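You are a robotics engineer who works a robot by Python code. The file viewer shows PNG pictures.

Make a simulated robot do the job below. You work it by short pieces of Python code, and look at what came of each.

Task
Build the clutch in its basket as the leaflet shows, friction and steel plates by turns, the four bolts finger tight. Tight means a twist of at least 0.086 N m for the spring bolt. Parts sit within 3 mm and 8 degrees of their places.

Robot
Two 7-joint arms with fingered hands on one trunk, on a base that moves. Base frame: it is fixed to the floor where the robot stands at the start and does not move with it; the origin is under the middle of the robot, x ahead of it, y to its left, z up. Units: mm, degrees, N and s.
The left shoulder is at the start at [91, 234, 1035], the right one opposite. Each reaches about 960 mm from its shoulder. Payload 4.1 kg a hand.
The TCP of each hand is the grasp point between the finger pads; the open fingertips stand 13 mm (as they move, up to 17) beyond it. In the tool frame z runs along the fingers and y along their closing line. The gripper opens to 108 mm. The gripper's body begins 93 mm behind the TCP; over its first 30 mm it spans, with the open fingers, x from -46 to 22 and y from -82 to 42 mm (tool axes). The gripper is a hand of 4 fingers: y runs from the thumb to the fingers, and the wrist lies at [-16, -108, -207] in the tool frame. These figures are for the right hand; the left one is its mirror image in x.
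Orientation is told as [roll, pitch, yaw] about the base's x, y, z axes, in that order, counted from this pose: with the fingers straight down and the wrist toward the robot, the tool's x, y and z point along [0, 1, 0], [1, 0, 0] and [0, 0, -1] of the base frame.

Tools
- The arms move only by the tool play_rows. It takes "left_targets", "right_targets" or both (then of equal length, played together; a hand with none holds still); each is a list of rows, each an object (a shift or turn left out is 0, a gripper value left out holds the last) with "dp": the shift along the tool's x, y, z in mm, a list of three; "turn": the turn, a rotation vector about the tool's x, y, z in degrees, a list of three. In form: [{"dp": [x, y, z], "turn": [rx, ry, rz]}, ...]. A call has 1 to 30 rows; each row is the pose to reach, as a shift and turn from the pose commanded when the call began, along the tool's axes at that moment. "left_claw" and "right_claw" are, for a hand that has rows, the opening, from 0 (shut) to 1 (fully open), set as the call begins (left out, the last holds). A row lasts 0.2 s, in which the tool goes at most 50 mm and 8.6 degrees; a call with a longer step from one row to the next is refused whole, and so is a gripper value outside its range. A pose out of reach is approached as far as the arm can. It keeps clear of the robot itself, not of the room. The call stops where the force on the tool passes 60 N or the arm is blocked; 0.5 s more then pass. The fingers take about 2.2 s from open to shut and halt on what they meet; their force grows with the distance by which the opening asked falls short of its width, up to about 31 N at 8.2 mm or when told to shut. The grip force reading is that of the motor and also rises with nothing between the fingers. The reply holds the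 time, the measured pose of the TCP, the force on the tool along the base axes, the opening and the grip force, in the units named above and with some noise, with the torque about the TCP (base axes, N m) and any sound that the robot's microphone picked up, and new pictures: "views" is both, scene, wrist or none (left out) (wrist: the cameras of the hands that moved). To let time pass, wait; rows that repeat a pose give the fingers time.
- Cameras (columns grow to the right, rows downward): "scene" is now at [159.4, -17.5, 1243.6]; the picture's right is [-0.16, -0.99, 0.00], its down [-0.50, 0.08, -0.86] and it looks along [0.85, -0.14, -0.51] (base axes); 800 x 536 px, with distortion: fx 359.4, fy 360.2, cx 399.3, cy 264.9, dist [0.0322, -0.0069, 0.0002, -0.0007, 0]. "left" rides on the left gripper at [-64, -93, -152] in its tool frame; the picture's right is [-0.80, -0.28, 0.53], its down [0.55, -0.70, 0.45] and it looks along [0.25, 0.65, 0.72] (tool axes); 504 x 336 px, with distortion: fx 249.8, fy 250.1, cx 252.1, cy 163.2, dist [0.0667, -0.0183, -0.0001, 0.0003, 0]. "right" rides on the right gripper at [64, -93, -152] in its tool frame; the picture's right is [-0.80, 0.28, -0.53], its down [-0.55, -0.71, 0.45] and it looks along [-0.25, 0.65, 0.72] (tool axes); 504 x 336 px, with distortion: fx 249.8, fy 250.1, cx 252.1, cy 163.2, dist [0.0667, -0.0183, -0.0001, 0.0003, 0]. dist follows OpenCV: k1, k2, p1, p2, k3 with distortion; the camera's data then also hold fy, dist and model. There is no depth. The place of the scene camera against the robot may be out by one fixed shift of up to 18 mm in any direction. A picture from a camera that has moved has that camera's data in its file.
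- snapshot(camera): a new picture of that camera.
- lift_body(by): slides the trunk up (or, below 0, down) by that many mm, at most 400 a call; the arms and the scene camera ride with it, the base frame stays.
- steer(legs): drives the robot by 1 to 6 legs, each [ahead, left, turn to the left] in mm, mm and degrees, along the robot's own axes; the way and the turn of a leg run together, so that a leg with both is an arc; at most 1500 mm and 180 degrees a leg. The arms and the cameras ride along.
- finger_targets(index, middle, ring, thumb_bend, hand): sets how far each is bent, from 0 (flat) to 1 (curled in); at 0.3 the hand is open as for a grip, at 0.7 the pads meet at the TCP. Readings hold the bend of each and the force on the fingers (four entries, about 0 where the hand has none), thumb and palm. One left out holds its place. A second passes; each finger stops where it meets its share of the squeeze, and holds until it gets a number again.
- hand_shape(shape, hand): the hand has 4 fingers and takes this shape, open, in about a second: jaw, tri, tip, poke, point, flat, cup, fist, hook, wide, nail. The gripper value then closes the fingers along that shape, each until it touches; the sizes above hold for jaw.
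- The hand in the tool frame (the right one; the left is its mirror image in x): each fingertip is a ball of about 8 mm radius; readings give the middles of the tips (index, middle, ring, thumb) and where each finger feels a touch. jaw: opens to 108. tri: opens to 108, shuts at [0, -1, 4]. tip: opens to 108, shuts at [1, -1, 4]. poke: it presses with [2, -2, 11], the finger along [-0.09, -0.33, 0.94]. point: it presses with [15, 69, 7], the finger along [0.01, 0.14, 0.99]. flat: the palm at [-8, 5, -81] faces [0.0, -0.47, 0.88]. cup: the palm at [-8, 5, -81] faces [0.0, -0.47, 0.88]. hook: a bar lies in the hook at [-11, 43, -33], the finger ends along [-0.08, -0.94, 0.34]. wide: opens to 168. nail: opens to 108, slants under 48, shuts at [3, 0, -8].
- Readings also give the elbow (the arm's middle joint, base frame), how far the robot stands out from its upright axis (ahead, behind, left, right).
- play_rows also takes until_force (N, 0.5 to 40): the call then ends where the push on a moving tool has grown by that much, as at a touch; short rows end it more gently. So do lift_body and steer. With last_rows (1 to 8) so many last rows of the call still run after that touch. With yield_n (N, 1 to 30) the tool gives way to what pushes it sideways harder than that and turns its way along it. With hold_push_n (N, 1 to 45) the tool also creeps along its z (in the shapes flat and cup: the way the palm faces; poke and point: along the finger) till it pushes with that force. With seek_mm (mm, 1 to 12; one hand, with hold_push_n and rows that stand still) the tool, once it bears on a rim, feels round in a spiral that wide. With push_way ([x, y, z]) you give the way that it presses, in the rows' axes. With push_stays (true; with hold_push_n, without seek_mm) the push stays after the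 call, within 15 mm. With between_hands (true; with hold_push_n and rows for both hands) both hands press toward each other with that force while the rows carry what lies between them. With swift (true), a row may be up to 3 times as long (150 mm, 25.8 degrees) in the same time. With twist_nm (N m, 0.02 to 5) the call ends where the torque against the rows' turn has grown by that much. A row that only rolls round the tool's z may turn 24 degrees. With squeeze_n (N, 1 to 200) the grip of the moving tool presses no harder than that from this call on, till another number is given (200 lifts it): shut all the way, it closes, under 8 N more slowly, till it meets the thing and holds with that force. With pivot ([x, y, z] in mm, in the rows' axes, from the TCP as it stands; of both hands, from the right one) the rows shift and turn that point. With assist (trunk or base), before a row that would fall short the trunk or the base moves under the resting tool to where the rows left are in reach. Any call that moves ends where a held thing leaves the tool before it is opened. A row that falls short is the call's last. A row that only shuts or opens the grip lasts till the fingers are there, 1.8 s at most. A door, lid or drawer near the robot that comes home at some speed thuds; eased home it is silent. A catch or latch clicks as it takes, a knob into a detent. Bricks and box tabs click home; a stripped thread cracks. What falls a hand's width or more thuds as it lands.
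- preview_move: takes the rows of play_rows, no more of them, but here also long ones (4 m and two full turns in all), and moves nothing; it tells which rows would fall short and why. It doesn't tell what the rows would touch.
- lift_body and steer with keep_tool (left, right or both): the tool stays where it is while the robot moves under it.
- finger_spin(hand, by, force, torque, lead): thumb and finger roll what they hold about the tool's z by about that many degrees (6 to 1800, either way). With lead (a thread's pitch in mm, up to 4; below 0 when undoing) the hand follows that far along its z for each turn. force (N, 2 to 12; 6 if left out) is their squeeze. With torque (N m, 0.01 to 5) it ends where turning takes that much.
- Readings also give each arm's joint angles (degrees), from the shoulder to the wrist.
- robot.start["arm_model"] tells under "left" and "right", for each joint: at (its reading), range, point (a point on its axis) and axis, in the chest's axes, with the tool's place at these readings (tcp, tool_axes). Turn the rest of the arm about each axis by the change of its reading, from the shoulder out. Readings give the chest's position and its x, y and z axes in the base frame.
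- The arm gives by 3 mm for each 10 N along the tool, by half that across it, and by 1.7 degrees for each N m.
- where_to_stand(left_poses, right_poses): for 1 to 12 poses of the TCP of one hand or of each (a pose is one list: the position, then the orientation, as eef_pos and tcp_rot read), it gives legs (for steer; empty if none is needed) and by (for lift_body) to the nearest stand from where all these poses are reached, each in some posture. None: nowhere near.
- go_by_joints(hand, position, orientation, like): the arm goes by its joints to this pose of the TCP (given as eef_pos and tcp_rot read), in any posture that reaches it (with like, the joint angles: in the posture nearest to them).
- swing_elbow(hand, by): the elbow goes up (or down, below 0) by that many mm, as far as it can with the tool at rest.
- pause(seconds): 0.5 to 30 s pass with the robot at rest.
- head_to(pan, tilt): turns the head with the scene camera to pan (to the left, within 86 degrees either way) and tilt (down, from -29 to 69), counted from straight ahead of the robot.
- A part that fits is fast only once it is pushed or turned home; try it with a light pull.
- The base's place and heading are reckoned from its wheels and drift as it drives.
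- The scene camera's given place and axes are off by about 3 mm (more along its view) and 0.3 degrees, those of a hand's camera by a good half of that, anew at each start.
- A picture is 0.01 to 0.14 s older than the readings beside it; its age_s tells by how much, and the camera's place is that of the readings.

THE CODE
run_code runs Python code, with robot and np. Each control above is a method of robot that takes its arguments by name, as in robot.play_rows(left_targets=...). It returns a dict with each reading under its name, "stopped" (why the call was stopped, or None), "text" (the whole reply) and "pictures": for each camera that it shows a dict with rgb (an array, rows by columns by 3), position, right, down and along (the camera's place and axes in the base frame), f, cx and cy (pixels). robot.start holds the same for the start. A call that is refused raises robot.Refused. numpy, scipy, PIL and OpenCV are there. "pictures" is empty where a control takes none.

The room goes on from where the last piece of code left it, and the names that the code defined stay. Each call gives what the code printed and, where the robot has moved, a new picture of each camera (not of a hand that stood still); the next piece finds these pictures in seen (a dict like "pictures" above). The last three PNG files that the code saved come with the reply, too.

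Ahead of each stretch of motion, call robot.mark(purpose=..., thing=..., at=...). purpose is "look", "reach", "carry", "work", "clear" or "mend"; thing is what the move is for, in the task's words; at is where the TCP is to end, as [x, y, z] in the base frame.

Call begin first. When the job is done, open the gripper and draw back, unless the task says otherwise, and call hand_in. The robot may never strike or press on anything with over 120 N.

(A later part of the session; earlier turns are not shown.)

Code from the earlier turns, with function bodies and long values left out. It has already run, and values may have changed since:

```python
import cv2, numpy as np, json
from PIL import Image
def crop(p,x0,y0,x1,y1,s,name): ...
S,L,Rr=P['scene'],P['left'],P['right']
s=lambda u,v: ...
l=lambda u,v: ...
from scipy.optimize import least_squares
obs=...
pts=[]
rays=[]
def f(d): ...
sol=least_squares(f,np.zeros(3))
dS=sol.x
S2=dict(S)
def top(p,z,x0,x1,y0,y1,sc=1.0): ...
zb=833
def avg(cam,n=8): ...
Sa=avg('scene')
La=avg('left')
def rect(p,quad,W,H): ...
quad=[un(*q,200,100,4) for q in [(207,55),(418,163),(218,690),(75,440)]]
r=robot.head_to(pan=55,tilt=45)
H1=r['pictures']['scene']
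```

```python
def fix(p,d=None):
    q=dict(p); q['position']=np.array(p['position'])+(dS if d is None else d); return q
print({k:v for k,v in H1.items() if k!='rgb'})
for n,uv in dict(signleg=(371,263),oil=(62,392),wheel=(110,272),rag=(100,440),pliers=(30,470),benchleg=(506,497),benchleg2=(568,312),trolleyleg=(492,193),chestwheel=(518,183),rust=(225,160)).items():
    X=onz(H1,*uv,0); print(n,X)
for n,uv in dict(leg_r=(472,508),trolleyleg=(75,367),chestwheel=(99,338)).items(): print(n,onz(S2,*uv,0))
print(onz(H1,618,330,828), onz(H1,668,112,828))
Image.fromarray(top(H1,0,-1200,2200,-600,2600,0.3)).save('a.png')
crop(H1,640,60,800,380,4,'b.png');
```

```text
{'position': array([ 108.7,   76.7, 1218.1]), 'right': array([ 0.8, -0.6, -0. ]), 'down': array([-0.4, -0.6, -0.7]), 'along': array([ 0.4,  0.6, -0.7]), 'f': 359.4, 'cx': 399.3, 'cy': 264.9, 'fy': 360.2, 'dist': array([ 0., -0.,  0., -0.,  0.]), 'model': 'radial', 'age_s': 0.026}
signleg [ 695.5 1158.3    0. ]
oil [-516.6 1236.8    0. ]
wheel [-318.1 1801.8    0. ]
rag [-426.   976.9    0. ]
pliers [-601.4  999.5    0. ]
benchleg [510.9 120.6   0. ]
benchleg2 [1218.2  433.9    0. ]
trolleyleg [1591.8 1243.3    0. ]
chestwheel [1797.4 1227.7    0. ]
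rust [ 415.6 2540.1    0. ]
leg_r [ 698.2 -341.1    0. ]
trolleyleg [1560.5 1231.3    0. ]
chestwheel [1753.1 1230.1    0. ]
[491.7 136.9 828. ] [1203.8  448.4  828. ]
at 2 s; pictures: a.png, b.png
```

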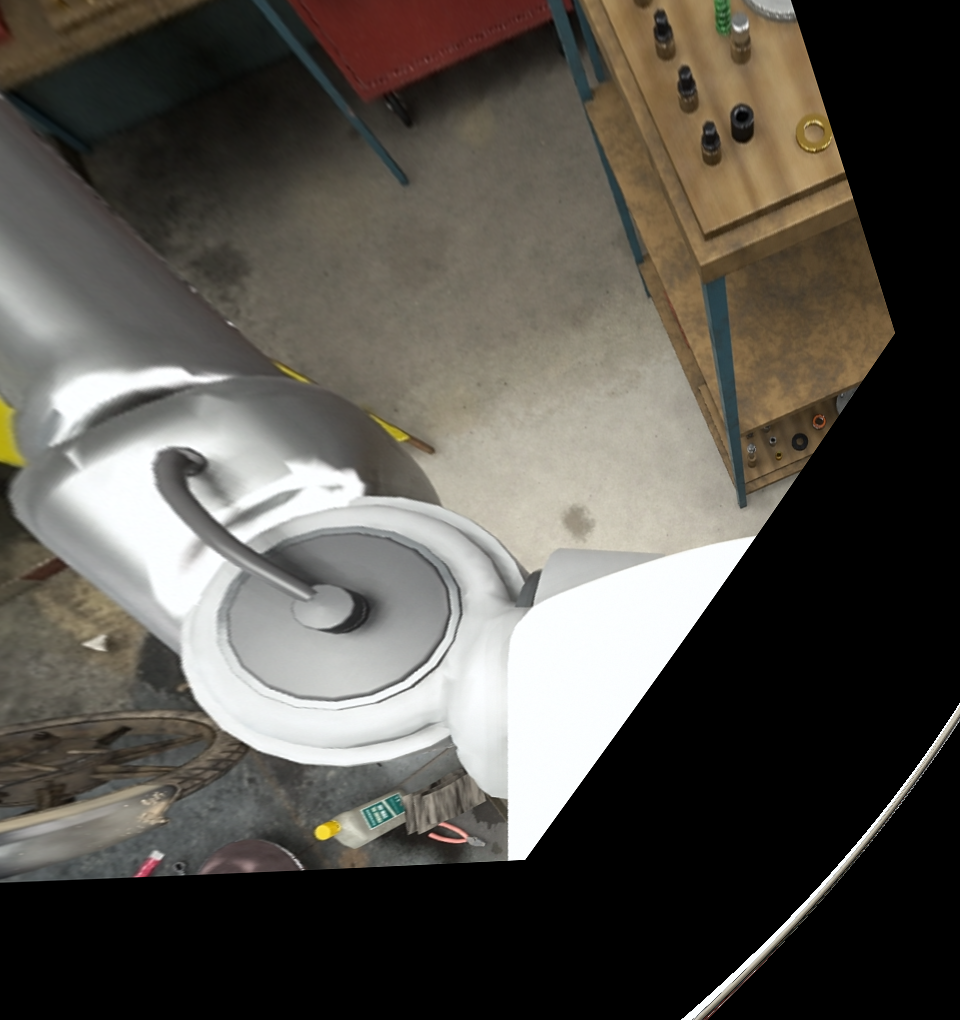

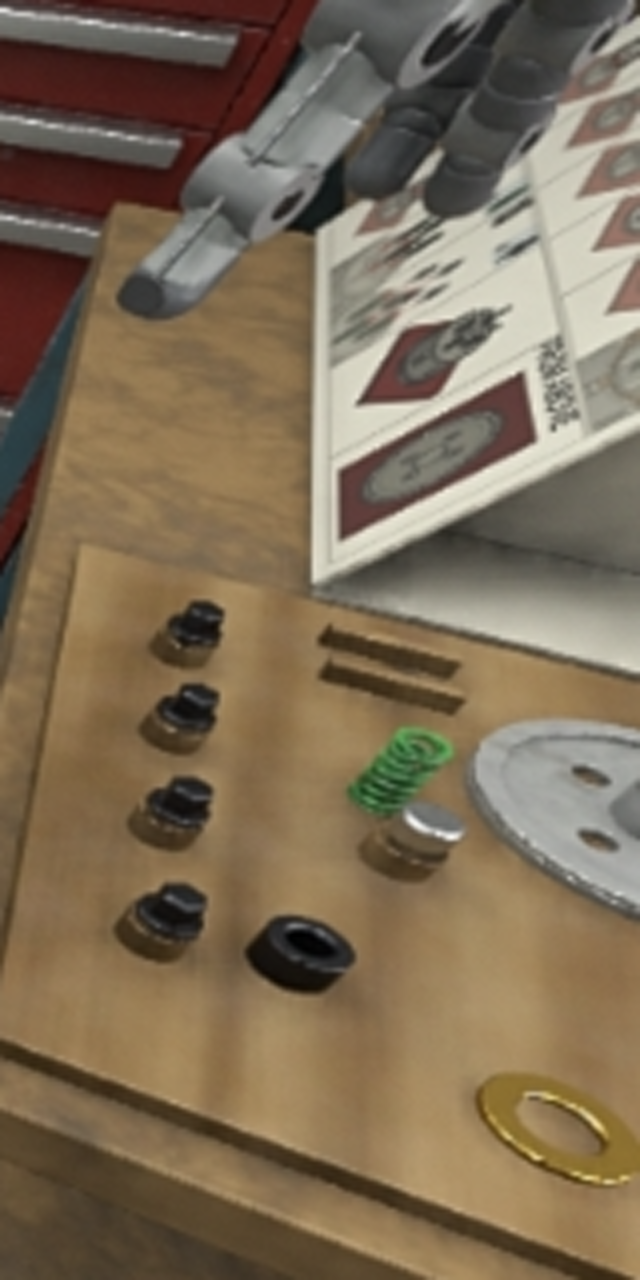

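```python
th=np.radians(23.5); ea=np.array([np.cos(th),np.sin(th),0]); eb=np.array([np.sin(th),-np.cos(th),0]); O=np.array([476.5,131.9,0])
ab=lambda X:np.array([(X-O)@ea,(X-O)@eb,X[2]])
W=lambda a,b,z:O+a*ea+b*eb+np.array([0,0,z])
def vedge(p,uv,q,uv2):
    o,d=ray(p,*uv);o2,d2=ray(q,*uv2);t=np.linalg.solve(np.c_[d[:2],-d2[:2]],(o2-o)[:2]);return o+t[0]*d
X=vedge(S2,(396,150),Rr,un(1215,360,0,0,5));print('post',X,ab(X))
# leaflet top: near top corner has the same a as the near bottom corner
o,d=ray(S2,304,140.4); A=onz(S2,254.1,272.1,823); print('leaf bottom',ab(A))
t=((A-o)@ea)/(d@ea); print('leaf top near',ab(o+t*d))
for n,uv in dict(hub=(419,294),washer=(334,338),nut=(287,342),pp=(319,283),b1=(264,355),b4=(238,297),spr1=(350,263),spr2=(445,273),spr3=(474,281),spr4=(282,304),push=(291,313),rack1=(371,275),rack2=(433,254)).items(): print(n,ab(onz(S2,*uv,829)))
AM=robot.start['arm_model']
open('/workdir/k.py','w').write('''
import numpy as np
from scipy.spatial.transform import Rotation as Rot
def rv(a,t):
    K=np.array([[0,-a[2],a[1]],[a[2],0,-a[0]],[-a[1],a[0],0]]); return np.eye(3)+np.sin(t)*K+(1-np.cos(t))*K@K
class Arm:
    def __init__(s,m):
        s.q0=np.array(m['at']); s.rg=np.array(m['range']); s.P=np.array(m['point']); s.A=np.array(m['axis']); s.A/=np.linalg.norm(s.A,axis=1)[:,None]
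        s.t=np.array(m['tcp']); s.R=np.array(m['tool_axes']).T; u,_,v=np.linalg.svd(s.R); s.R=u@v
    def fk(s,q):
        R=np.eye(3);t=np.zeros(3);ps=[];ax=[]
        for i in range(7):
            ps.append(R@s.P[i]+t);ax.append(R@s.A[i])
            Ri=rv(s.A[i],np.radians(q[i]-s.q0[i])); t=R@(s.P[i]-Ri@s.P[i])+t; R=R@Ri
        return R@s.t+t,R@s.R,np.array(ps),np.array(ax)
    def ik(s,p,R,q,it=80,ns=0.05):
        q=np.array(q,float); mid=s.rg.mean(1); half=(s.rg[:,1]-s.rg[:,0])/2
        for k in range(it):
            t,Rc,ps,ax=s.fk(q); e=np.r_[p-t,200*Rot.from_matrix(R@Rc.T).as_rotvec()]
            J=np.r_[np.cross(ax,t-ps).T,200*ax.T]
            Ji=J.T@np.linalg.inv(J@J.T+25*np.eye(6))
            n=np.linalg.norm(e); e2=e*min(1,80/max(n,1e-9))
            dq=Ji@e2
            if k<it-10: dq+=(np.eye(7)-Ji@J)@(-ns*((q-mid)/half)**3)
            q=np.clip(q+np.degrees(dq),s.rg[:,0],s.rg[:,1])
        t,Rc,ps,ax=s.fk(q)
        return q,np.linalg.norm(p-t)+200*np.linalg.norm(Rot.from_matrix(R@Rc.T).as_rotvec()),ps
''')
from k import *
arms={h:Arm(AM[h]) for h in('left','right')}
for h in arms:
    t,R_,ps,ax=arms[h].fk(arms[h].q0); print(h,np.linalg.norm(ps[1]-ps[3]),np.linalg.norm(ps[3]-ps[5]),R_.T@(ps[5]-t),R_.T@(ps[6]-t))
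```

```text
post [1313.4 -198.8  969. ] [635.6 637.  969. ]
leaf bottom [377.7 103.2 823. ]
leaf top near [ 377.7  253.7 1085.2]
hub [106.2 354.5 829. ]
washer [ 80.1 161.  829. ]
nut [113.4  92.2 829. ]
pp [250.7 203.1 829. ]
b1 [104.1  52.8 829. ]
b4 [289.6  52.7 829. ]
spr1 [290.1 293.3 829. ]
spr2 [139.6 447.6 829. ]
spr3 [ 82.1 478.6 829. ]
spr4 [220.8 117.  829. ]
push [184.8 122.4 829. ]
rack1 [219.5 308.6 829. ]
rack2 [221.5 477.6 829. ]
left 384.1969416848604 343.77664260388605 [  16.2 -108.2 -207. ] [  16.2  -75.1 -163. ]
right 384.26799242195546 331.95340034408446 [ -16.2 -108.2 -207. ] [ -16.2  -75.1 -163.1]
at 2 s; pictures: none, as the robot has not moved
```

```python
robot.mark(purpose='look',thing='room between base and bench',at=[543,-244,1078])
r=robot.head_to(pan=0,tilt=69); H2=r['pictures']['scene']
print({k:np.round(v,3).tolist() if hasattr(v,'shape') else v for k,v in H2.items() if k!='rgb'})
Image.fromarray(top(H2,0,-300,1200,-900,900,0.6)).save('a.png')
```

```text
{'position': [117.2, -0.2, 1185.3], 'right': [0.001, -1.0, -0.0], 'down': [-0.933, -0.0, -0.359], 'along': [0.359, 0.0, -0.933], 'f': 359.4, 'cx': 399.3, 'cy': 264.9, 'fy': 360.2, 'dist': [0.032, -0.007, 0.0, -0.001, 0.0], 'model': 'radial', 'age_s': 0.031}
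at 3 s; pictures: scene, a.png
```

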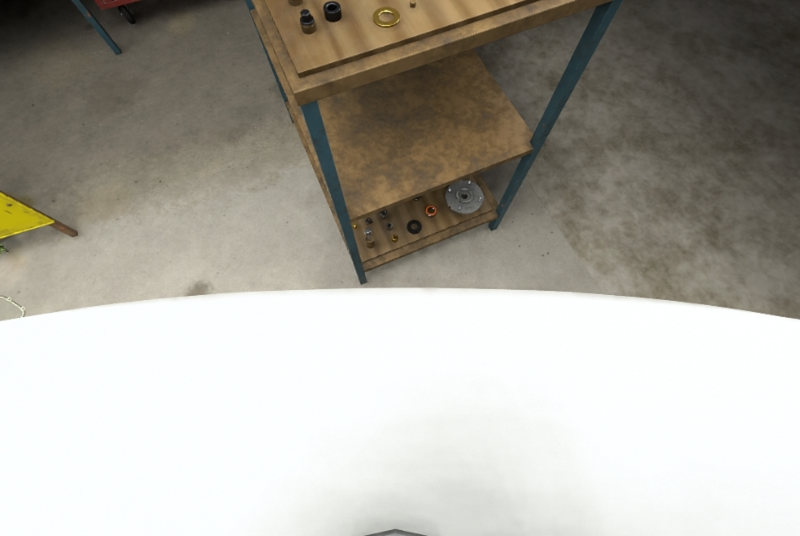

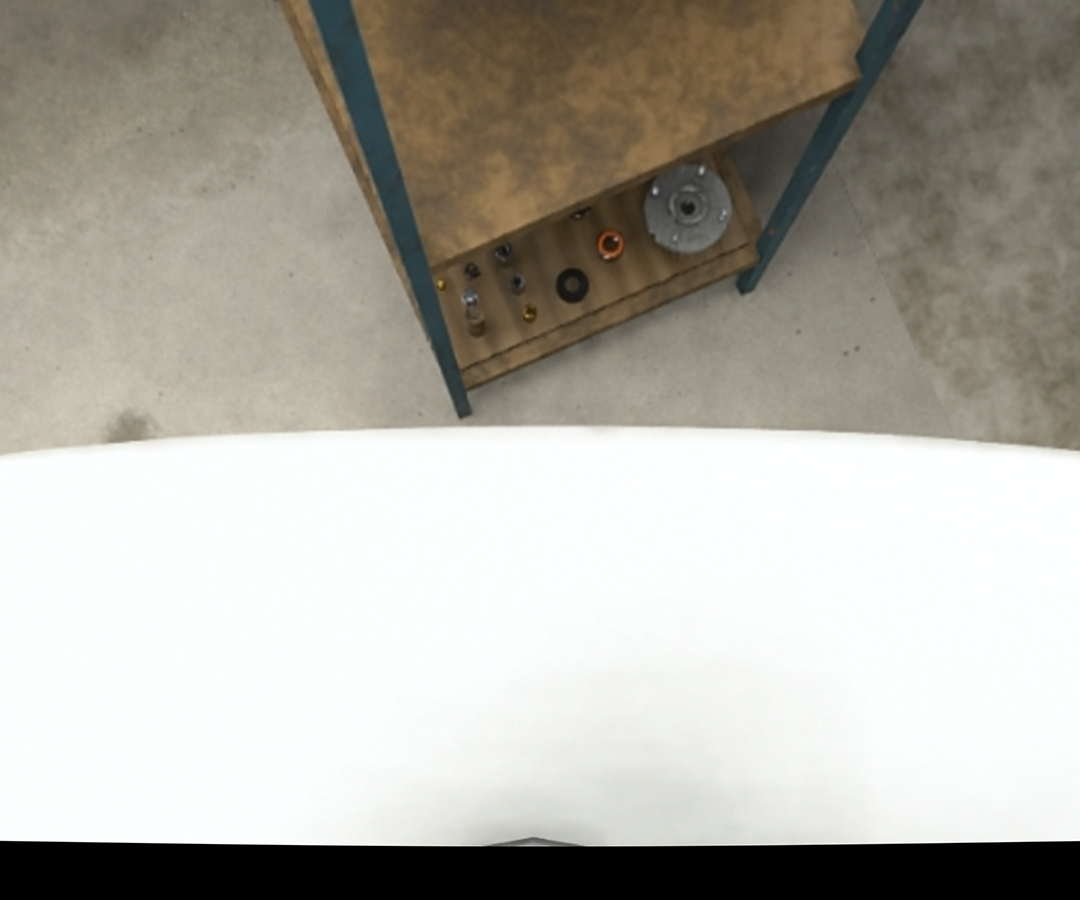

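```python
open('/workdir/m.py','w').write('''
import numpy as np
from scipy.spatial.transform import Rotation as Rot, Slerp
from h import *
def sample(poses,v=40.,w=7.5,ease=True,blend=0.,nmin=1):
    """poses: list of (p,R); returns list of (p,R) rows, eased, corners rounded by blend mm"""
    ps=[np.array(p,float) for p,R in poses]; Rs=[Rot.from_matrix(R) for p,R in poses]
    P=[];Q=[]
    for i in range(len(ps)-1):
        d=max(np.linalg.norm(ps[i+1]-ps[i]),np.degrees((Rs[i].inv()*Rs[i+1]).magnitude())*v/w); n=max(1,int(np.ceil(d/0.5)))
        t=np.arange(n)/n; P+=list(ps[i]+np.outer(t,ps[i+1]-ps[i])); Q+=list(Slerp([0,1],Rot.concatenate([Rs[i],Rs[i+1]]))(t).as_quat())
    P.append(ps[-1]);Q.append(Rs[-1].as_quat());P=np.array(P);Q=np.array(Q)
    for i in range(1,len(Q)):
        if Q[i]@Q[i-1]<0:Q[i]*=-1
    if blend>0 and len(ps)>2:
        k=int(blend*2);N=len(P);P2=P.copy();Q2=Q.copy()
        for i in range(N):
            kk=min(k,i,N-1-i);P2[i]=P[i-kk:i+kk+1].mean(0);Q2[i]=Q[i-kk:i+kk+1].mean(0)
        P,Q=P2,Q2
    Rr=Rot.from_quat(Q)
    ds=np.maximum(np.linalg.norm(np.diff(P,axis=0),axis=1),np.degrees((Rr[:-1].inv()*Rr[1:]).magnitude())*v/w)+1e-9
    s=np.r_[0,np.cumsum(ds)];Lh=s[-1]
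    n=max(nmin,1)
    while True:
        wts=np.ones(n)
        if ease: wts=np.minimum(1,np.minimum((np.arange(n)+1)*0.4,(n-np.arange(n))*0.34))
        if Lh*wts.max()/wts.sum()<=v: break
        n+=1
    sk=np.cumsum(wts)/wts.sum()*Lh;out=[]
    for x in sk:
        q=np.array([np.interp(x,s,Q[:,j]) for j in range(4)])
        out.append((np.array([np.interp(x,s,P[:,j]) for j in range(3)]),Rot.from_quat(q).as_matrix()))
    return out
def torows(p0,R0_,rows):
    return [dict(dp=[round(float(x),3) for x in R0_.T@(p-p0)],turn=[round(float(x),3) for x in np.degrees(Rot.from_matrix(R0_.T@R).as_rotvec())]) for p,R in rows]
CAM={'right':(np.array([64,-93,-152.]),np.array([[-0.7983,0.2831,-0.5316],[-0.5486,-0.7059,0.448],[-0.2484,0.6492,0.7188]])),
     'left':(np.array([-64,-93,-152.]),np.array([[-0.7976,-0.2822,0.5332],[0.5486,-0.7066,0.4468],[0.2507,0.6488,0.7184]]))}
def vcam(hand,p,R):
    t,A=CAM[hand];A=A@R.T
    return dict(position=p+R@t,right=A[0],down=A[1],along=A[2],f=249.8,fy=250.1,cx=252.1,cy=163.2,dist=np.array([0.0667,-0.0183,-0.0001,0.0003,0]))
''')
from m import *
st=r
def pose(h,s_=None):
    s_=s_ or st; return np.array(s_[h+'_eef_pos'],float),Rtool(s_[h+'_tcp_rot'])
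def chest(s_=None):
    s_=s_ or st; return np.array(s_['chest position'],float),np.array(s_['chest axes'],float).T
leaf=lambda u,v:W(757-380*u,254-151*v,1085-262*v)
pan=np.array([leaf((i+.5)/6,0.1+0.9*(j+.5)/3) for i in range(6) for j in range(3)])
cor=np.array([leaf(u,v) for u in(0.02,0.5,0.98) for v in(0.1,0.55,0.98)])
nl=np.cross(leaf(1,0)-leaf(0,0),leaf(0,1)-leaf(0,0)); nl/=np.linalg.norm(nl); nl*=np.sign(nl[2])
mask=np.zeros((336,504),np.uint8); cv2.fillPoly(mask,[np.array([(0,135),(90,95),(185,85),(258,140),(255,170),(245,225),(300,310),(300,336),(0,336)])],1)
dist=cv2.distanceTransform(1-mask,cv2.DIST_L2,3)-cv2.distanceTransform(mask,cv2.DIST_L2,3)
cp,cR=chest(); q0=np.array(st['left_joint angles'])
handpts=np.array([[x,y,z] for x in(-25,51) for y,z in((78,12),(-70,12),(42,-93),(-82,-93))])
def score(x):
    p=x[:3];R=Rtool(x[3:]);c=vcam('left',p,R);uv=proj(c,cor);pen=0
    if ((cor-c['position'])@c['along']).min()<20: return 1e3
    for u,v in uv:
        o=max(0,4-u,u-500,4-v,v-332); pen+=o/20+max(0,4-dist[int(np.clip(v,0,335)),int(np.clip(u,0,503))])/20
    a_=np.linalg.norm(proj(c,pan+ea)-proj(c,pan),axis=1); b_=np.linalg.norm(proj(c,pan+np.cross(nl,ea))-proj(c,pan),axis=1)
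    hp=handpts@R.T+p; pen+=max(0,60-((hp-leaf(0,0))@nl).min())/20+max(0,900-hp[:,2].min())/20
    w_=p+R@np.array([16,-108,-207]); pen+=max(0,np.linalg.norm(w_-[91,234,1035])-705)/20
    return -np.minimum(a_,b_).min()-0.3*np.minimum(a_,b_).mean()+pen+0.0006*np.degrees(Rot.from_matrix(pose('left')[1].T@R).magnitude())
from scipy.optimize import minimize
rng=np.random.default_rng(0);res=[]
for i in range(25):
    x0=np.r_[900+rng.normal()*40,380+rng.normal()*40,1050+rng.normal()*50,rng.normal(size=3)*30+[0,-40,-20]]
    o=minimize(score,x0,method='Nelder-Mead',options=dict(maxfev=900,initial_simplex=x0+np.r_[np.zeros((1,6)),np.diag([30,30,30,15,15,15])]))
    q,e,ps=arms['left'].ik(cR.T@(o.x[:3]-cp),cR.T@Rtool(o.x[3:]),q0); res.append((o.fun,o.x,e,q))
for f_,x,e,q in sorted(res,key=lambda t:t[0])[:8]: print(round(f_,3),x,round(e,1),q,ab(vcam('left',x[:3],Rtool(x[3:]))['position']))
```

```text
-0.527 [ 727.9  426.  1086.2  -81.5   43.1    8.8] 0.0 [ 61.7  66.4 -12.7  63.8 110.2 -86.5  80.2] [ 374.5 -308.1 1212.3]
-0.488 [ 941.2  442.1 1057.3   -8.6  -40.2   -0.1] 0.0 [ 72.7  52.3 -36.   54.2  62.4 -34.3  12.4] [ 373.9 -131.6 1119.4]
-0.486 [ 897.8  384.4 1025.5  -23.   -34.3  -12.6] 0.0 [ 70.2  48.6 -16.7  50.   87.8 -54.3 -14.7] [ 350.2 -163.9 1109.4]
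-0.485 [ 896.5  387.3 1022.6  -22.4  -33.9  -12.9] 0.0 [ 70.1  48.9 -16.9  50.   87.9 -54.6 -15. ] [ 350.2 -166.3 1107.6]
-0.483 [ 895.   386.5 1032.   -23.7  -33.7  -12. ] 0.0 [ 70.7  49.  -16.7  50.   87.7 -55.2 -13.5] [ 349.4 -166.8 1117.6]
-0.481 [ 884.2  395.  1053.9  -10.   -24.9  -17.3] 0.0 [ 77.9  51.6 -27.7  50.3  81.4 -61.2  -9.7] [ 339.8 -150.4 1160.8]
-0.48 [877.9 431.7 966.4 -24.1 -35.4 -12.5] 0.0 [ 62.7  49.9 -10.5  49.8  92.6 -55.2 -23.6] [ 351.3 -218.5 1047. ]
-0.479 [ 906.9  339.6 1074.5  -11.3  -26.6  -15.4] 0.0 [ 81.   47.5 -30.4  50.2  77.3 -57.7  -3. ] [ 335.8  -90.7 1177.4]
at 3 s; pictures: none, as the robot has not moved
```

```python
cmd={h:pose(h) for h in('left','right')}
def upd(r):
    global st; st=r; return r
def show(r=None,hs=('left','right')):
    r=r or st
    print('t',r['t'],'stopped',r['stopped'],'base',r['robot x, y, heading'],'out',r['stands out'],'chest z',r['chest position'][2])
    for h in hs:
        if h+'_eef_pos' in r: print(' ',h,r[h+'_eef_pos'],r[h+'_tcp_rot'],'F',r[h+'_contact_force'],'M',r[h+'_moment'],'w',r[h+'_grip_width'],r[h+'_finger_force'],'ff',r[h+'_finger forces'],'q',r[h+'_joint angles'],'el',r[h+'_elbow'])
    ex=[l for l in r['text'].split('\n') if not l.startswith(('left_','right_','t:','trunk tr','robot x','stands','chest','head pan'))]
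    if ex: print(' ',ex)
def plan(targets,v=42,w=7.5,blend=30,ease=True,nmin=1):
    rows={h:sample([cmd[h]]+t,v,w,ease,blend,nmin) for h,t in targets.items()}
    n=max(len(x) for x in rows.values())
    return {h:sample([cmd[h]]+t,v,w,ease,blend,n) for h,t in targets.items()}
def pv(targets,**k):
    rows=plan(targets,**k); r=robot.preview_move(**{h+'_targets':torows(*cmd[h],x[:30]) for h,x in rows.items()}); print(len(list(rows.values())[0]),r['text']); return r
def go(targets,v=42,w=7.5,blend=30,ease=True,nmin=1,hold=0,**kw):
    rows=plan(targets,v,w,blend,ease,nmin)
    for h in rows: rows[h]=rows[h]+[rows[h][-1]]*hold
    n=len(list(rows.values())[0])
    for i in range(0,n,30):
        r=upd(robot.play_rows(**{h+'_targets':torows(*cmd[h],x[i:i+30]) for h,x in rows.items()},**kw))
        for h in rows:
            cmd[h]=rows[h][i:i+30][-1]
            if r['stopped'] or np.linalg.norm(pose(h)[0]-cmd[h][0])>6: cmd[h]=pose(h)
        if r['stopped']: break
    return r
T={'left':[(np.array([935,435,1060.]),Rtool([-9,-40,0]))],'right':[(np.array([440,-215,1060.]),Rtool([0,8,15]))]}
pv(T)
c=vcam('right',*T['right'][0]); print([onz(c,*uv,0) for uv in[(0,335),(100,335),(200,335),(0,250)]])
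```

```text
12 every row is in reach
left fingertips at the last pose, as now bent (base frame): [[982.0, 427.0, 1099.0], [985.0, 446.0, 1097.0], [984.0, 464.0, 1098.0], [889.0, 443.0, 1020.0]]
right fingertips at the last pose, as now bent (base frame): [[494.0, -190.0, 1048.0], [500.0, -208.0, 1048.0], [505.0, -225.0, 1052.0], [382.0, -237.0, 1067.0]]
[array([  90.6, -108.3,    0. ]), array([ 239. , -340.6,    0. ]), array([ 442. , -655.1,    0. ]), array([234.7, 105.7,   0. ])]
at 3 s; pictures: scene
```

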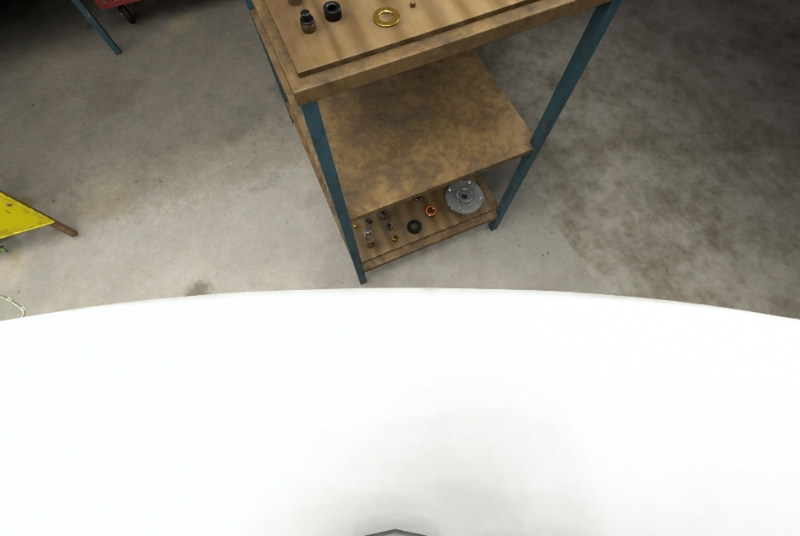

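```python
robot.mark(purpose='look',thing='leaflet',at=[935,435,1060])
show(go(T))
L1=avg('left'); R1=avg('right',3)
crop(L1,0,0,504,336,3,'a.png'); crop(R1,0,0,504,336,2,'b.png');
```

```text
t 6.9 stopped None base [1.1, 1.7, -0.2] out [996.0, 289.0, 544.0, 618.0] chest z 1018.5
  left [934.2, 434.8, 1061.2] [-8.9, -39.8, -0.1] F [0.0, 0.1, 1.0] M [0.03, 0.0, -0.03] w 107.8 0.0 ff [0.1, 0.0, 0.1, 0.1, 0.0, 0.0] q [71.6, 54.4, -36.6, 59.1, 60.4, -35.2, 17.1] el [401.2, 464.3, 1020.0]
  right [439.8, -214.6, 1060.6] [-0.1, 7.7, 14.8] F [0.4, -0.4, -0.5] M [0.02, -0.02, -0.02] w 107.7 0.1 ff [0.0, 0.0, 0.1, 0.1, 0.0, 0.0] q [83.8, 77.2, -34.7, 118.3, -81.4, 100.2, -131.4] el [297.2, -542.9, 1135.4]
  ["left joints allow a turn about the tool's z of: [10.0, -90.0]", "right joints allow a turn about the tool's z of: [330.0, -40.0]"]
at 7 s; pictures: scene, right, left, a.png, b.png
```

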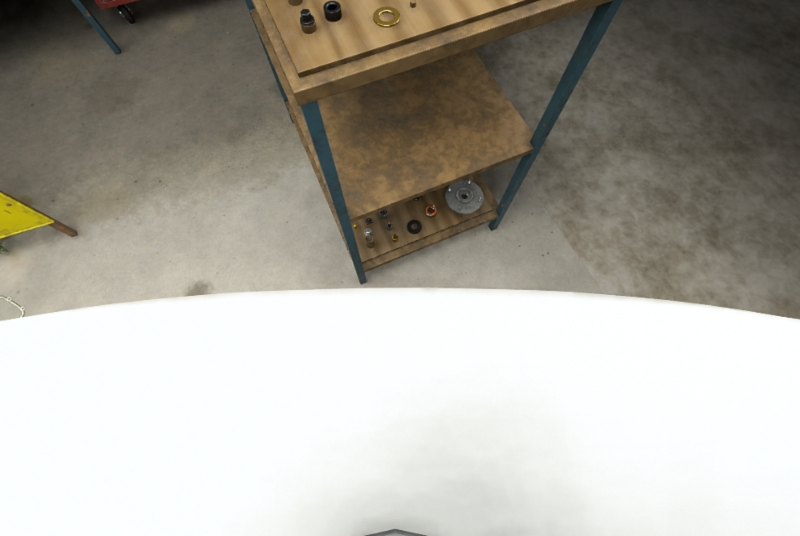

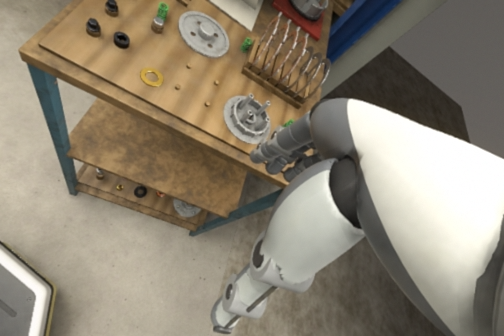

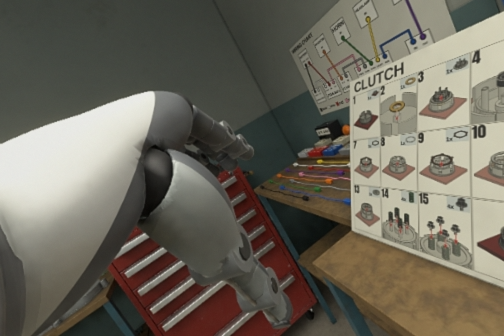

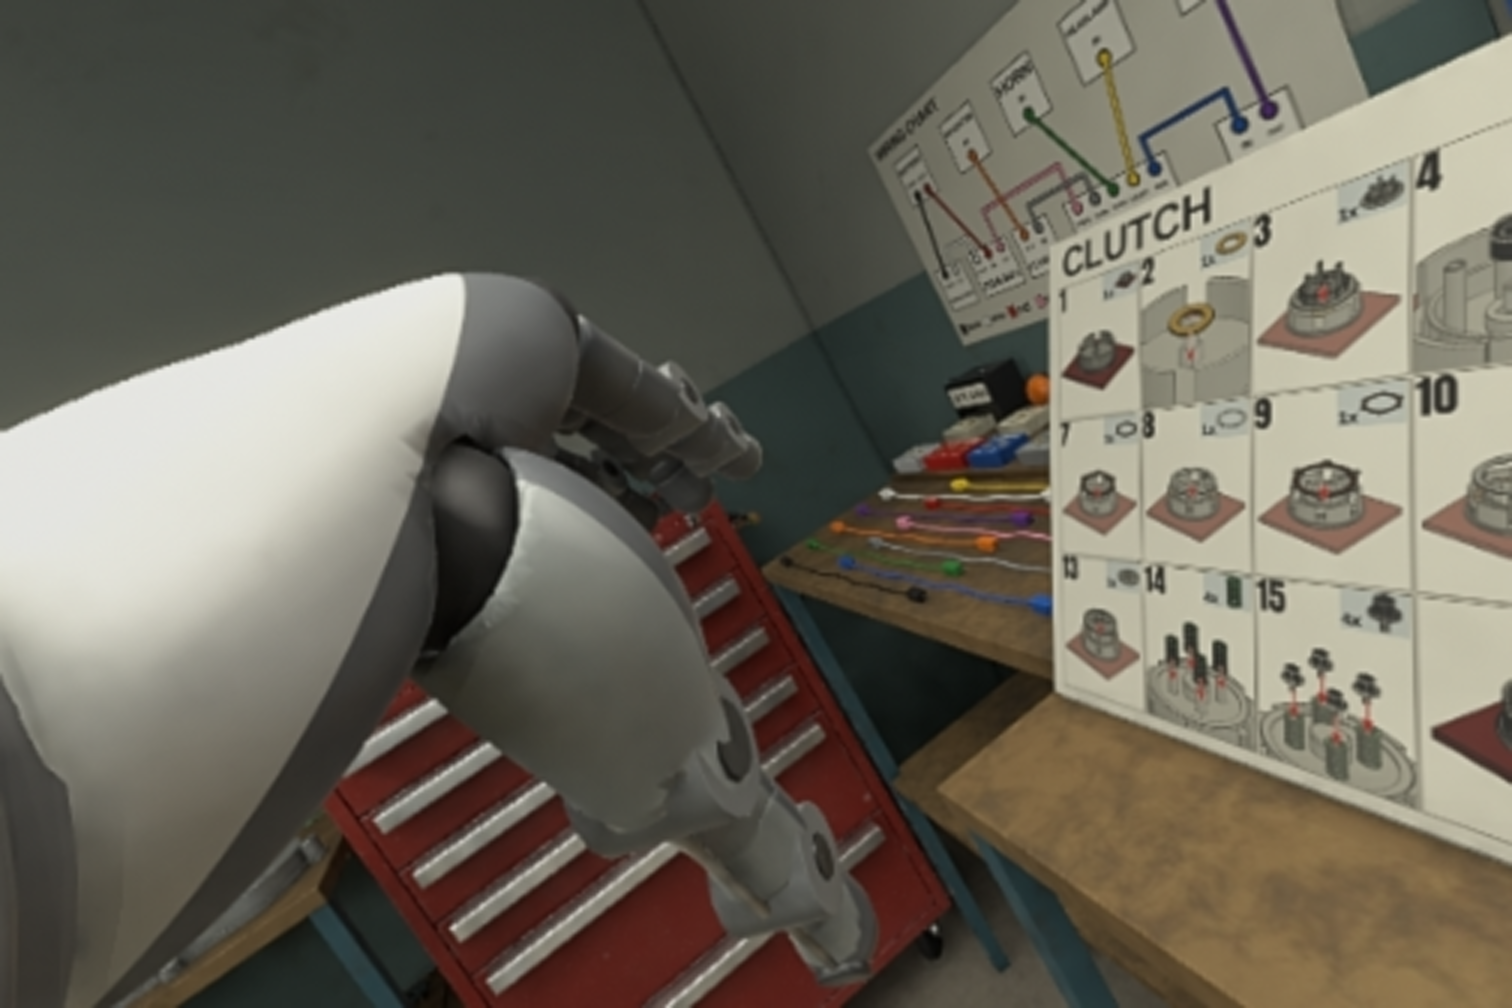

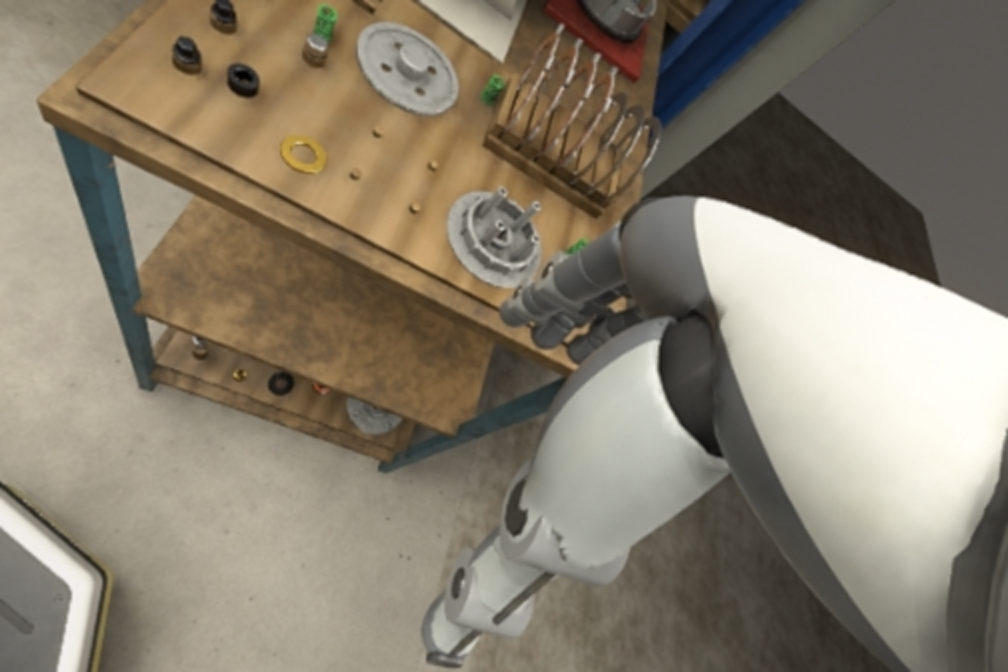

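```python
for z in(30,100,200,250,300): print(z,[onz(R1,*uv,z)[:2] for uv in[(0,241),(56,287),(49,335)]])
crop(L1,345,40,504,290,6,'a.png'); crop(R1,0,220,120,336,6,'b.png');
```

```text
30 [array([257.7, 121.2]), array([ 261.7, -112.7]), array([ 166.3, -214. ])]
100 [array([263.2, 104.2]), array([ 267., -116.]), array([ 177.2, -211.4])]
200 [array([271.2,  79.8]), array([ 274.6, -120.8]), array([ 192.8, -207.7])]
250 [array([275.2,  67.6]), array([ 278.4, -123.2]), array([ 200.6, -205.8])]
300 [array([279.1,  55.4]), array([ 282.2, -125.5]), array([ 208.4, -203.9])]
at 7 s; pictures: a.png, b.png
```

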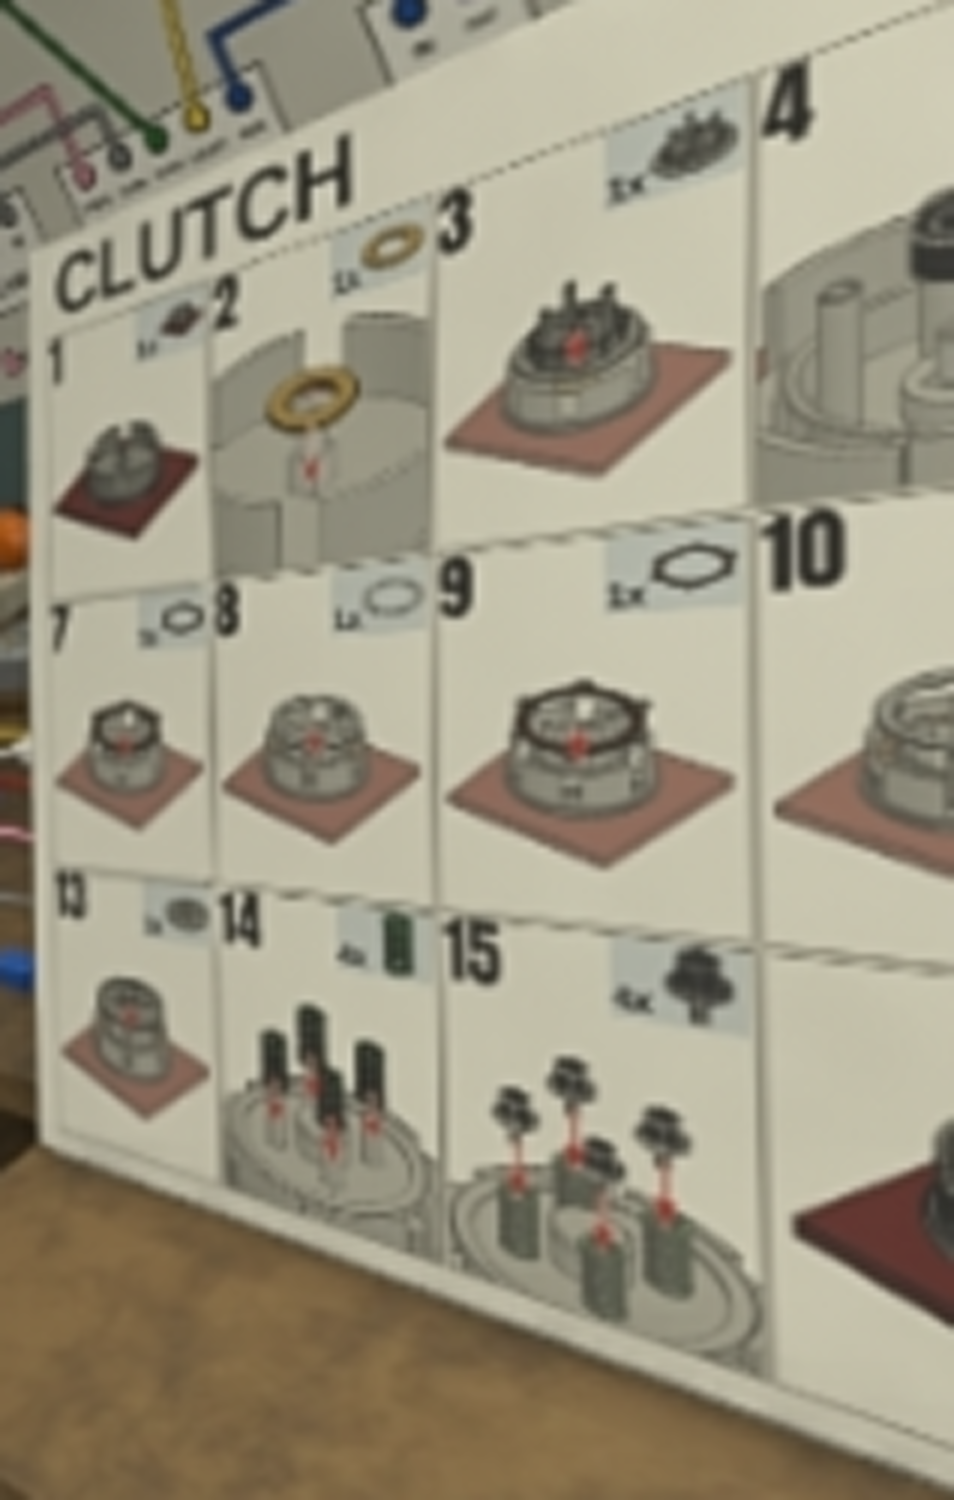

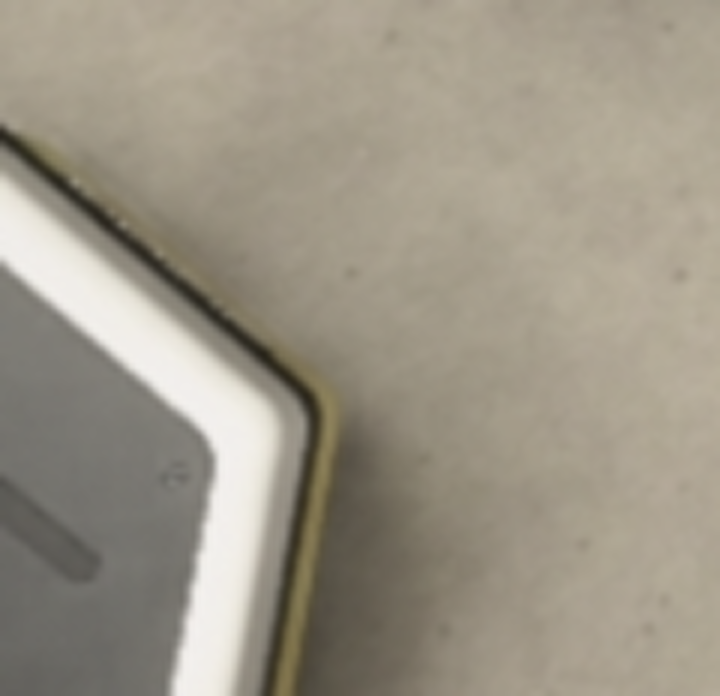

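```python
pan=np.array([leaf((i+.5)/6,0.1+0.9*(j+.5)/3) for i in range(3,6) for j in range(3)])
cor=np.array([leaf(u,v) for u in(0.48,0.75,1.0) for v in(0.1,0.55,1.0)])
cp,cR=chest(); q0=np.array(st['left_joint angles']); res=[]
for i in range(10):
    x0=np.r_[850+rng.normal()*40,300+rng.normal()*40,1050+rng.normal()*30,rng.normal(size=3)*12+[-5,-30,-25]]
    o=minimize(score,x0,method='Nelder-Mead',options=dict(maxfev=900,initial_simplex=x0+np.r_[np.zeros((1,6)),np.diag([30,30,30,15,15,15])]))
    q,e,ps=arms['left'].ik(cR.T@(o.x[:3]-cp),cR.T@Rtool(o.x[3:]),q0); res.append((o.fun,o.x,e,q))
for f_,x,e,q in sorted(res,key=lambda t:t[0])[:6]: print(round(f_,3),x,round(e,1),q,ab(vcam('left',x[:3],Rtool(x[3:]))['position']),ab(x[:3]))
def chestat(a,b,psi,z=1018):
    Rz=Rot.from_euler('z',23.5+psi,degrees=True).as_matrix(); return W(a,b,z)+Rz@np.array([3,0,0]),Rz
def Rb(roll,pitch,yaw): return Rot.from_euler('z',23.5,degrees=True).as_matrix()@Rtool([roll,pitch,yaw])
def reach(h,stand,p,R,q=None):
    c,Rz=chestat(*stand); q,e,ps=arms[h].ik(Rz.T@(p-c),Rz.T@R,arms[h].q0 if q is None else q); return q,e,ab(Rz@ps[3]+c)
for stand in[(-325,280,25),(-325,330,30),(-325,300,40)]:
    print(stand)
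    for n,h,p,R in[('basket','right',W(595,392,880),Rb(0,0,0)),('basket+30','right',W(567,392,880),Rb(0,0,30)),('basket-30','right',W(567,392,880),Rb(0,0,-30)),('basket+60','right',W(567,392,880),Rb(0,0,60)),('bolt','right',W(100,52,850),Rb(0,0,20)),('hub','right',W(106,354,850),Rb(0,0,0)),('rackR','right',W(275,460,945),Rb(0,0,90)),('rackL','left',W(275,460,945),Rb(0,0,-90)),('rackL2','left',W(240,460,930),Rb(0,0,-90)@Rot.from_euler('y',45,degrees=True).as_matrix())]:
        q,e,el=reach(h,stand,p,R); print('  ',n,q,round(e),el)
```

```text
-0.917 [922.1 328.2 982.  -21.4 -33.  -13.8] 0.0 [ 70.1  43.9 -22.4  49.8  85.7 -48.5 -12.9] [ 350.8 -100.6 1069.5] [486.9  -2.3 982. ]
-0.917 [923.1 326.1 973.6 -22.8 -34.7 -13.5] 0.0 [ 68.6  43.  -20.   49.7  86.7 -47.6 -15.3] [ 351.  -102.5 1056.3] [487.   -0.1 973.6]
-0.915 [922.4 324.2 973.5 -23.4 -33.3 -12.8] 0.0 [ 69.1  43.2 -21.   49.8  86.  -48.1 -13.1] [ 351.   -99.5 1060.4] [485.6   1.5 973.5]
-0.907 [ 922.7  315.6 1013.2  -13.9  -27.8  -16. ] 0.0 [ 76.4  44.7 -30.9  49.9  80.1 -51.6  -5.5] [ 344.   -71.5 1113.9] [ 482.4    9.4 1013.2]
-0.905 [919.1 332.3 996.7 -20.2 -32.1 -14.3] 0.0 [ 71.7  44.9 -23.7  49.9  85.2 -49.9 -11.6] [ 349.6 -103.2 1086.9] [485.8  -7.3 996.7]
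-0.9 [921.6 310.6 964.9 -25.1 -32.4 -12.8] 0.0 [ 68.7  42.1 -20.6  49.8  86.1 -48.6 -12.5] [ 348.9  -90.4 1054.2] [479.5  13.6 964.9]
(-325, 280, 25)
   basket [  79.5   67.8  -71.3   54.4 -103.4   61.9 -147.3] 0 [ 210.8  592.7 1081.9]
   basket+30 [  68.5   70.6  -56.3   55.9  -88.5   59.7 -172. ] 60 [ 198.4  627.  1047.3]
   basket-30 [  87.1   65.8  -81.3   60.  -112.5   77.5 -109.5] 0 [ 214.7  569.2 1109.4]
   basket+60 [  71.8   56.5  -40.4   22.7  -82.9   76.9 -172. ] 281 [ 229.1  543.3 1030.8]
   bolt [ 109.8   34.7  -89.4  116.3 -108.7   82.5  -67.4] 0 [ 190.7  342.1 1194.5]
   hub [  85.3   79.4  -68.5  144.  -108.5   99.9  -62.6] 95 [ 172.8  649.3 1129.5]
   rackR [  32.9   57.7   20.6   93.6  -87.   115.  -172. ] 206 [143.1 667.8 886.3]
   rackL [108.1 -16.8 -46.2  41.2 100.2 -76.2 -36.3] 0 [  23.   146.1 1088.6]
   rackL2 [101.7   2.2 -77.7  99.3  44.6 -48.3   9.3] 0 [  40.5   15.8 1083.6]
(-325, 330, 30)
   basket [  78.6   71.3  -71.2   58.2 -105.5   63.6 -141.6] 0 [ 228.3  616.7 1085.6]
   basket+30 [  67.9   75.1  -58.8   60.6  -89.1   58.1 -172. ] 32 [ 215.   655.3 1057.4]
   basket-30 [  86.6   68.5  -81.3   62.5 -113.2   80.1 -105.5] 0 [ 233.   588.5 1111.3]
   basket+60 [  64.5   62.2  -34.9   36.2  -86.2   75.4 -172. ] 237 [ 238.4  595.  1013.8]
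   bolt [ 109.8   33.8  -90.6  111.2 -107.6   82.9  -67.3] 0 [ 192.7  341.5 1192.5]
   hub [  95.8   72.8  -80.5  144.  -106.7  100.1  -51. ] 82 [ 215.   605.3 1159. ]
   rackR [  30.1   57.6   23.7   98.7  -87.7  115.  -172. ] 178 [165.7 684.9 878.2]
   rackL [107.8 -16.5 -46.1  42.9 102.2 -78.  -39.5] 0 [  10.7  163.6 1087.8]
   rackL2 [100.5   3.9 -77.1 102.   46.4 -45.8   4.7] 0 [  14.4   21.8 1080.3]
(-325, 300, 40)
   basket [  61.5   89.5  -57.7   66.8 -104.    63.1 -142.8] 0 [ 224.4  611.7 1085. ]
   basket+30 [  40.    89.8  -33.3   66.7  -87.2   59.  -172. ] 43 [ 208.1  644.1 1050.7]
   basket-30 [  72.3   87.6  -68.3   72.7 -115.2   81.5 -106.3] 0 [ 233.1  589.4 1103. ]
   basket+60 [  43.6   75.6  -14.7   44.6  -86.8   78.7 -172. ] 236 [240.5 586.6 997. ]
   bolt [ 106.    48.   -90.2  124.5 -108.4   88.7  -60.4] 0 [ 231.4  308.2 1187.3]
   hub [  53.7   96.7  -34.1  144.  -101.9  104.   -61.7] 156 [ 193.5  650.8 1108.8]
   rackR [  11.5   62.5   45.6   98.2  -82.7  115.  -172. ] 209 [163.7 655.1 871.8]
   rackL [127.1 -23.  -22.1  12.3  93.9 -81.1 -55.9] 210 [ -51.9  166.3 1163.6]
   rackL2 [110.3  -8.4 -77.9  91.3  51.7 -37.    3.1] 0 [ -26.8   36.1 1106.9]
at 7 s; pictures: none, as the robot has not moved
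```

```python
print(proj(L1,[leaf(0,0),leaf(0,1),leaf(.5,1)]), '(seen: 350,82  352,232)')
X,e=tri((L1,350,82),(S2,251.4,113.4));print(ab(X),e)
X,e=tri((L1,352,231),(S2,218.4,209.6));print(ab(X),e)
pB=(np.array([880,318,1015.]),Rtool([-16,-28,-18]))
c=vcam('left',*pB);print(proj(c,cor),((handpts@pB[1].T+pB[0]-leaf(0,0))@nl).min())
pv({'left':[pB]});
```

```text
[[361.3  78.2]
 [363.9 237.9]
 [488.1 285.7]] (seen: 350,82  352,232)
[ 780.7  249.1 1087.6] [0.3, 0.3]
[782.4 101.8 831.7] [0.1, 0.1]
[[282.   81.8]
 [284.3 165.5]
 [287.1 247.9]
 [342.7  62.3]
 [344.4 165.6]
 [347.8 267. ]
 [432.5  33. ]
 [432.7 165.9]
 [436.9 295.4]] 151.2851519114707
6 every row is in reach
left fingertips at the last pose, as now bent (base frame): [[928.0, 294.0, 1044.0], [937.0, 310.0, 1040.0], [943.0, 327.0, 1039.0], [831.0, 341.0, 984.0]]
at 7 s; pictures: scene
```

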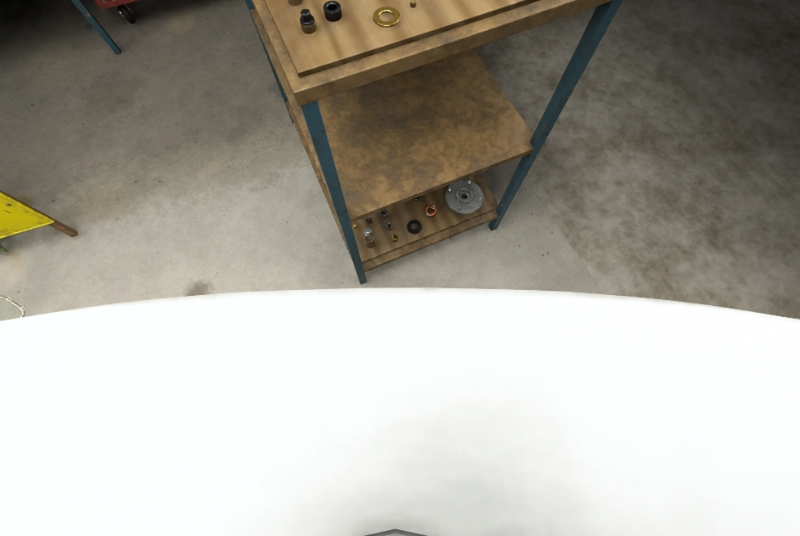

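```python
robot.mark(purpose='look',thing='leaflet',at=[880,318,1015])
show(go({'left':[pB]}),['left'])
L2=avg('left'); crop(L2,265,10,470,325,5,'a.png');
```

```text
t 8.5 stopped None base [1.1, 1.7, -0.2] out [955.0, 289.0, 548.0, 618.0] chest z 1019.0
  left [880.1, 318.4, 1016.1] [-15.7, -28.2, -17.7] F [0.1, -0.6, -0.2] M [-0.04, 0.02, -0.04] w 107.8 0.0 ff [0.1, 0.0, 0.0, 0.0, 0.0, 0.0] q [71.1, 55.0, -36.2, 66.9, 87.1, -48.6, 2.4] el [394.5, 466.3, 1024.5]
  ["left joints allow a turn about the tool's z of: [30.0, -110.0]"]
at 8 s; pictures: scene, left, a.png
```

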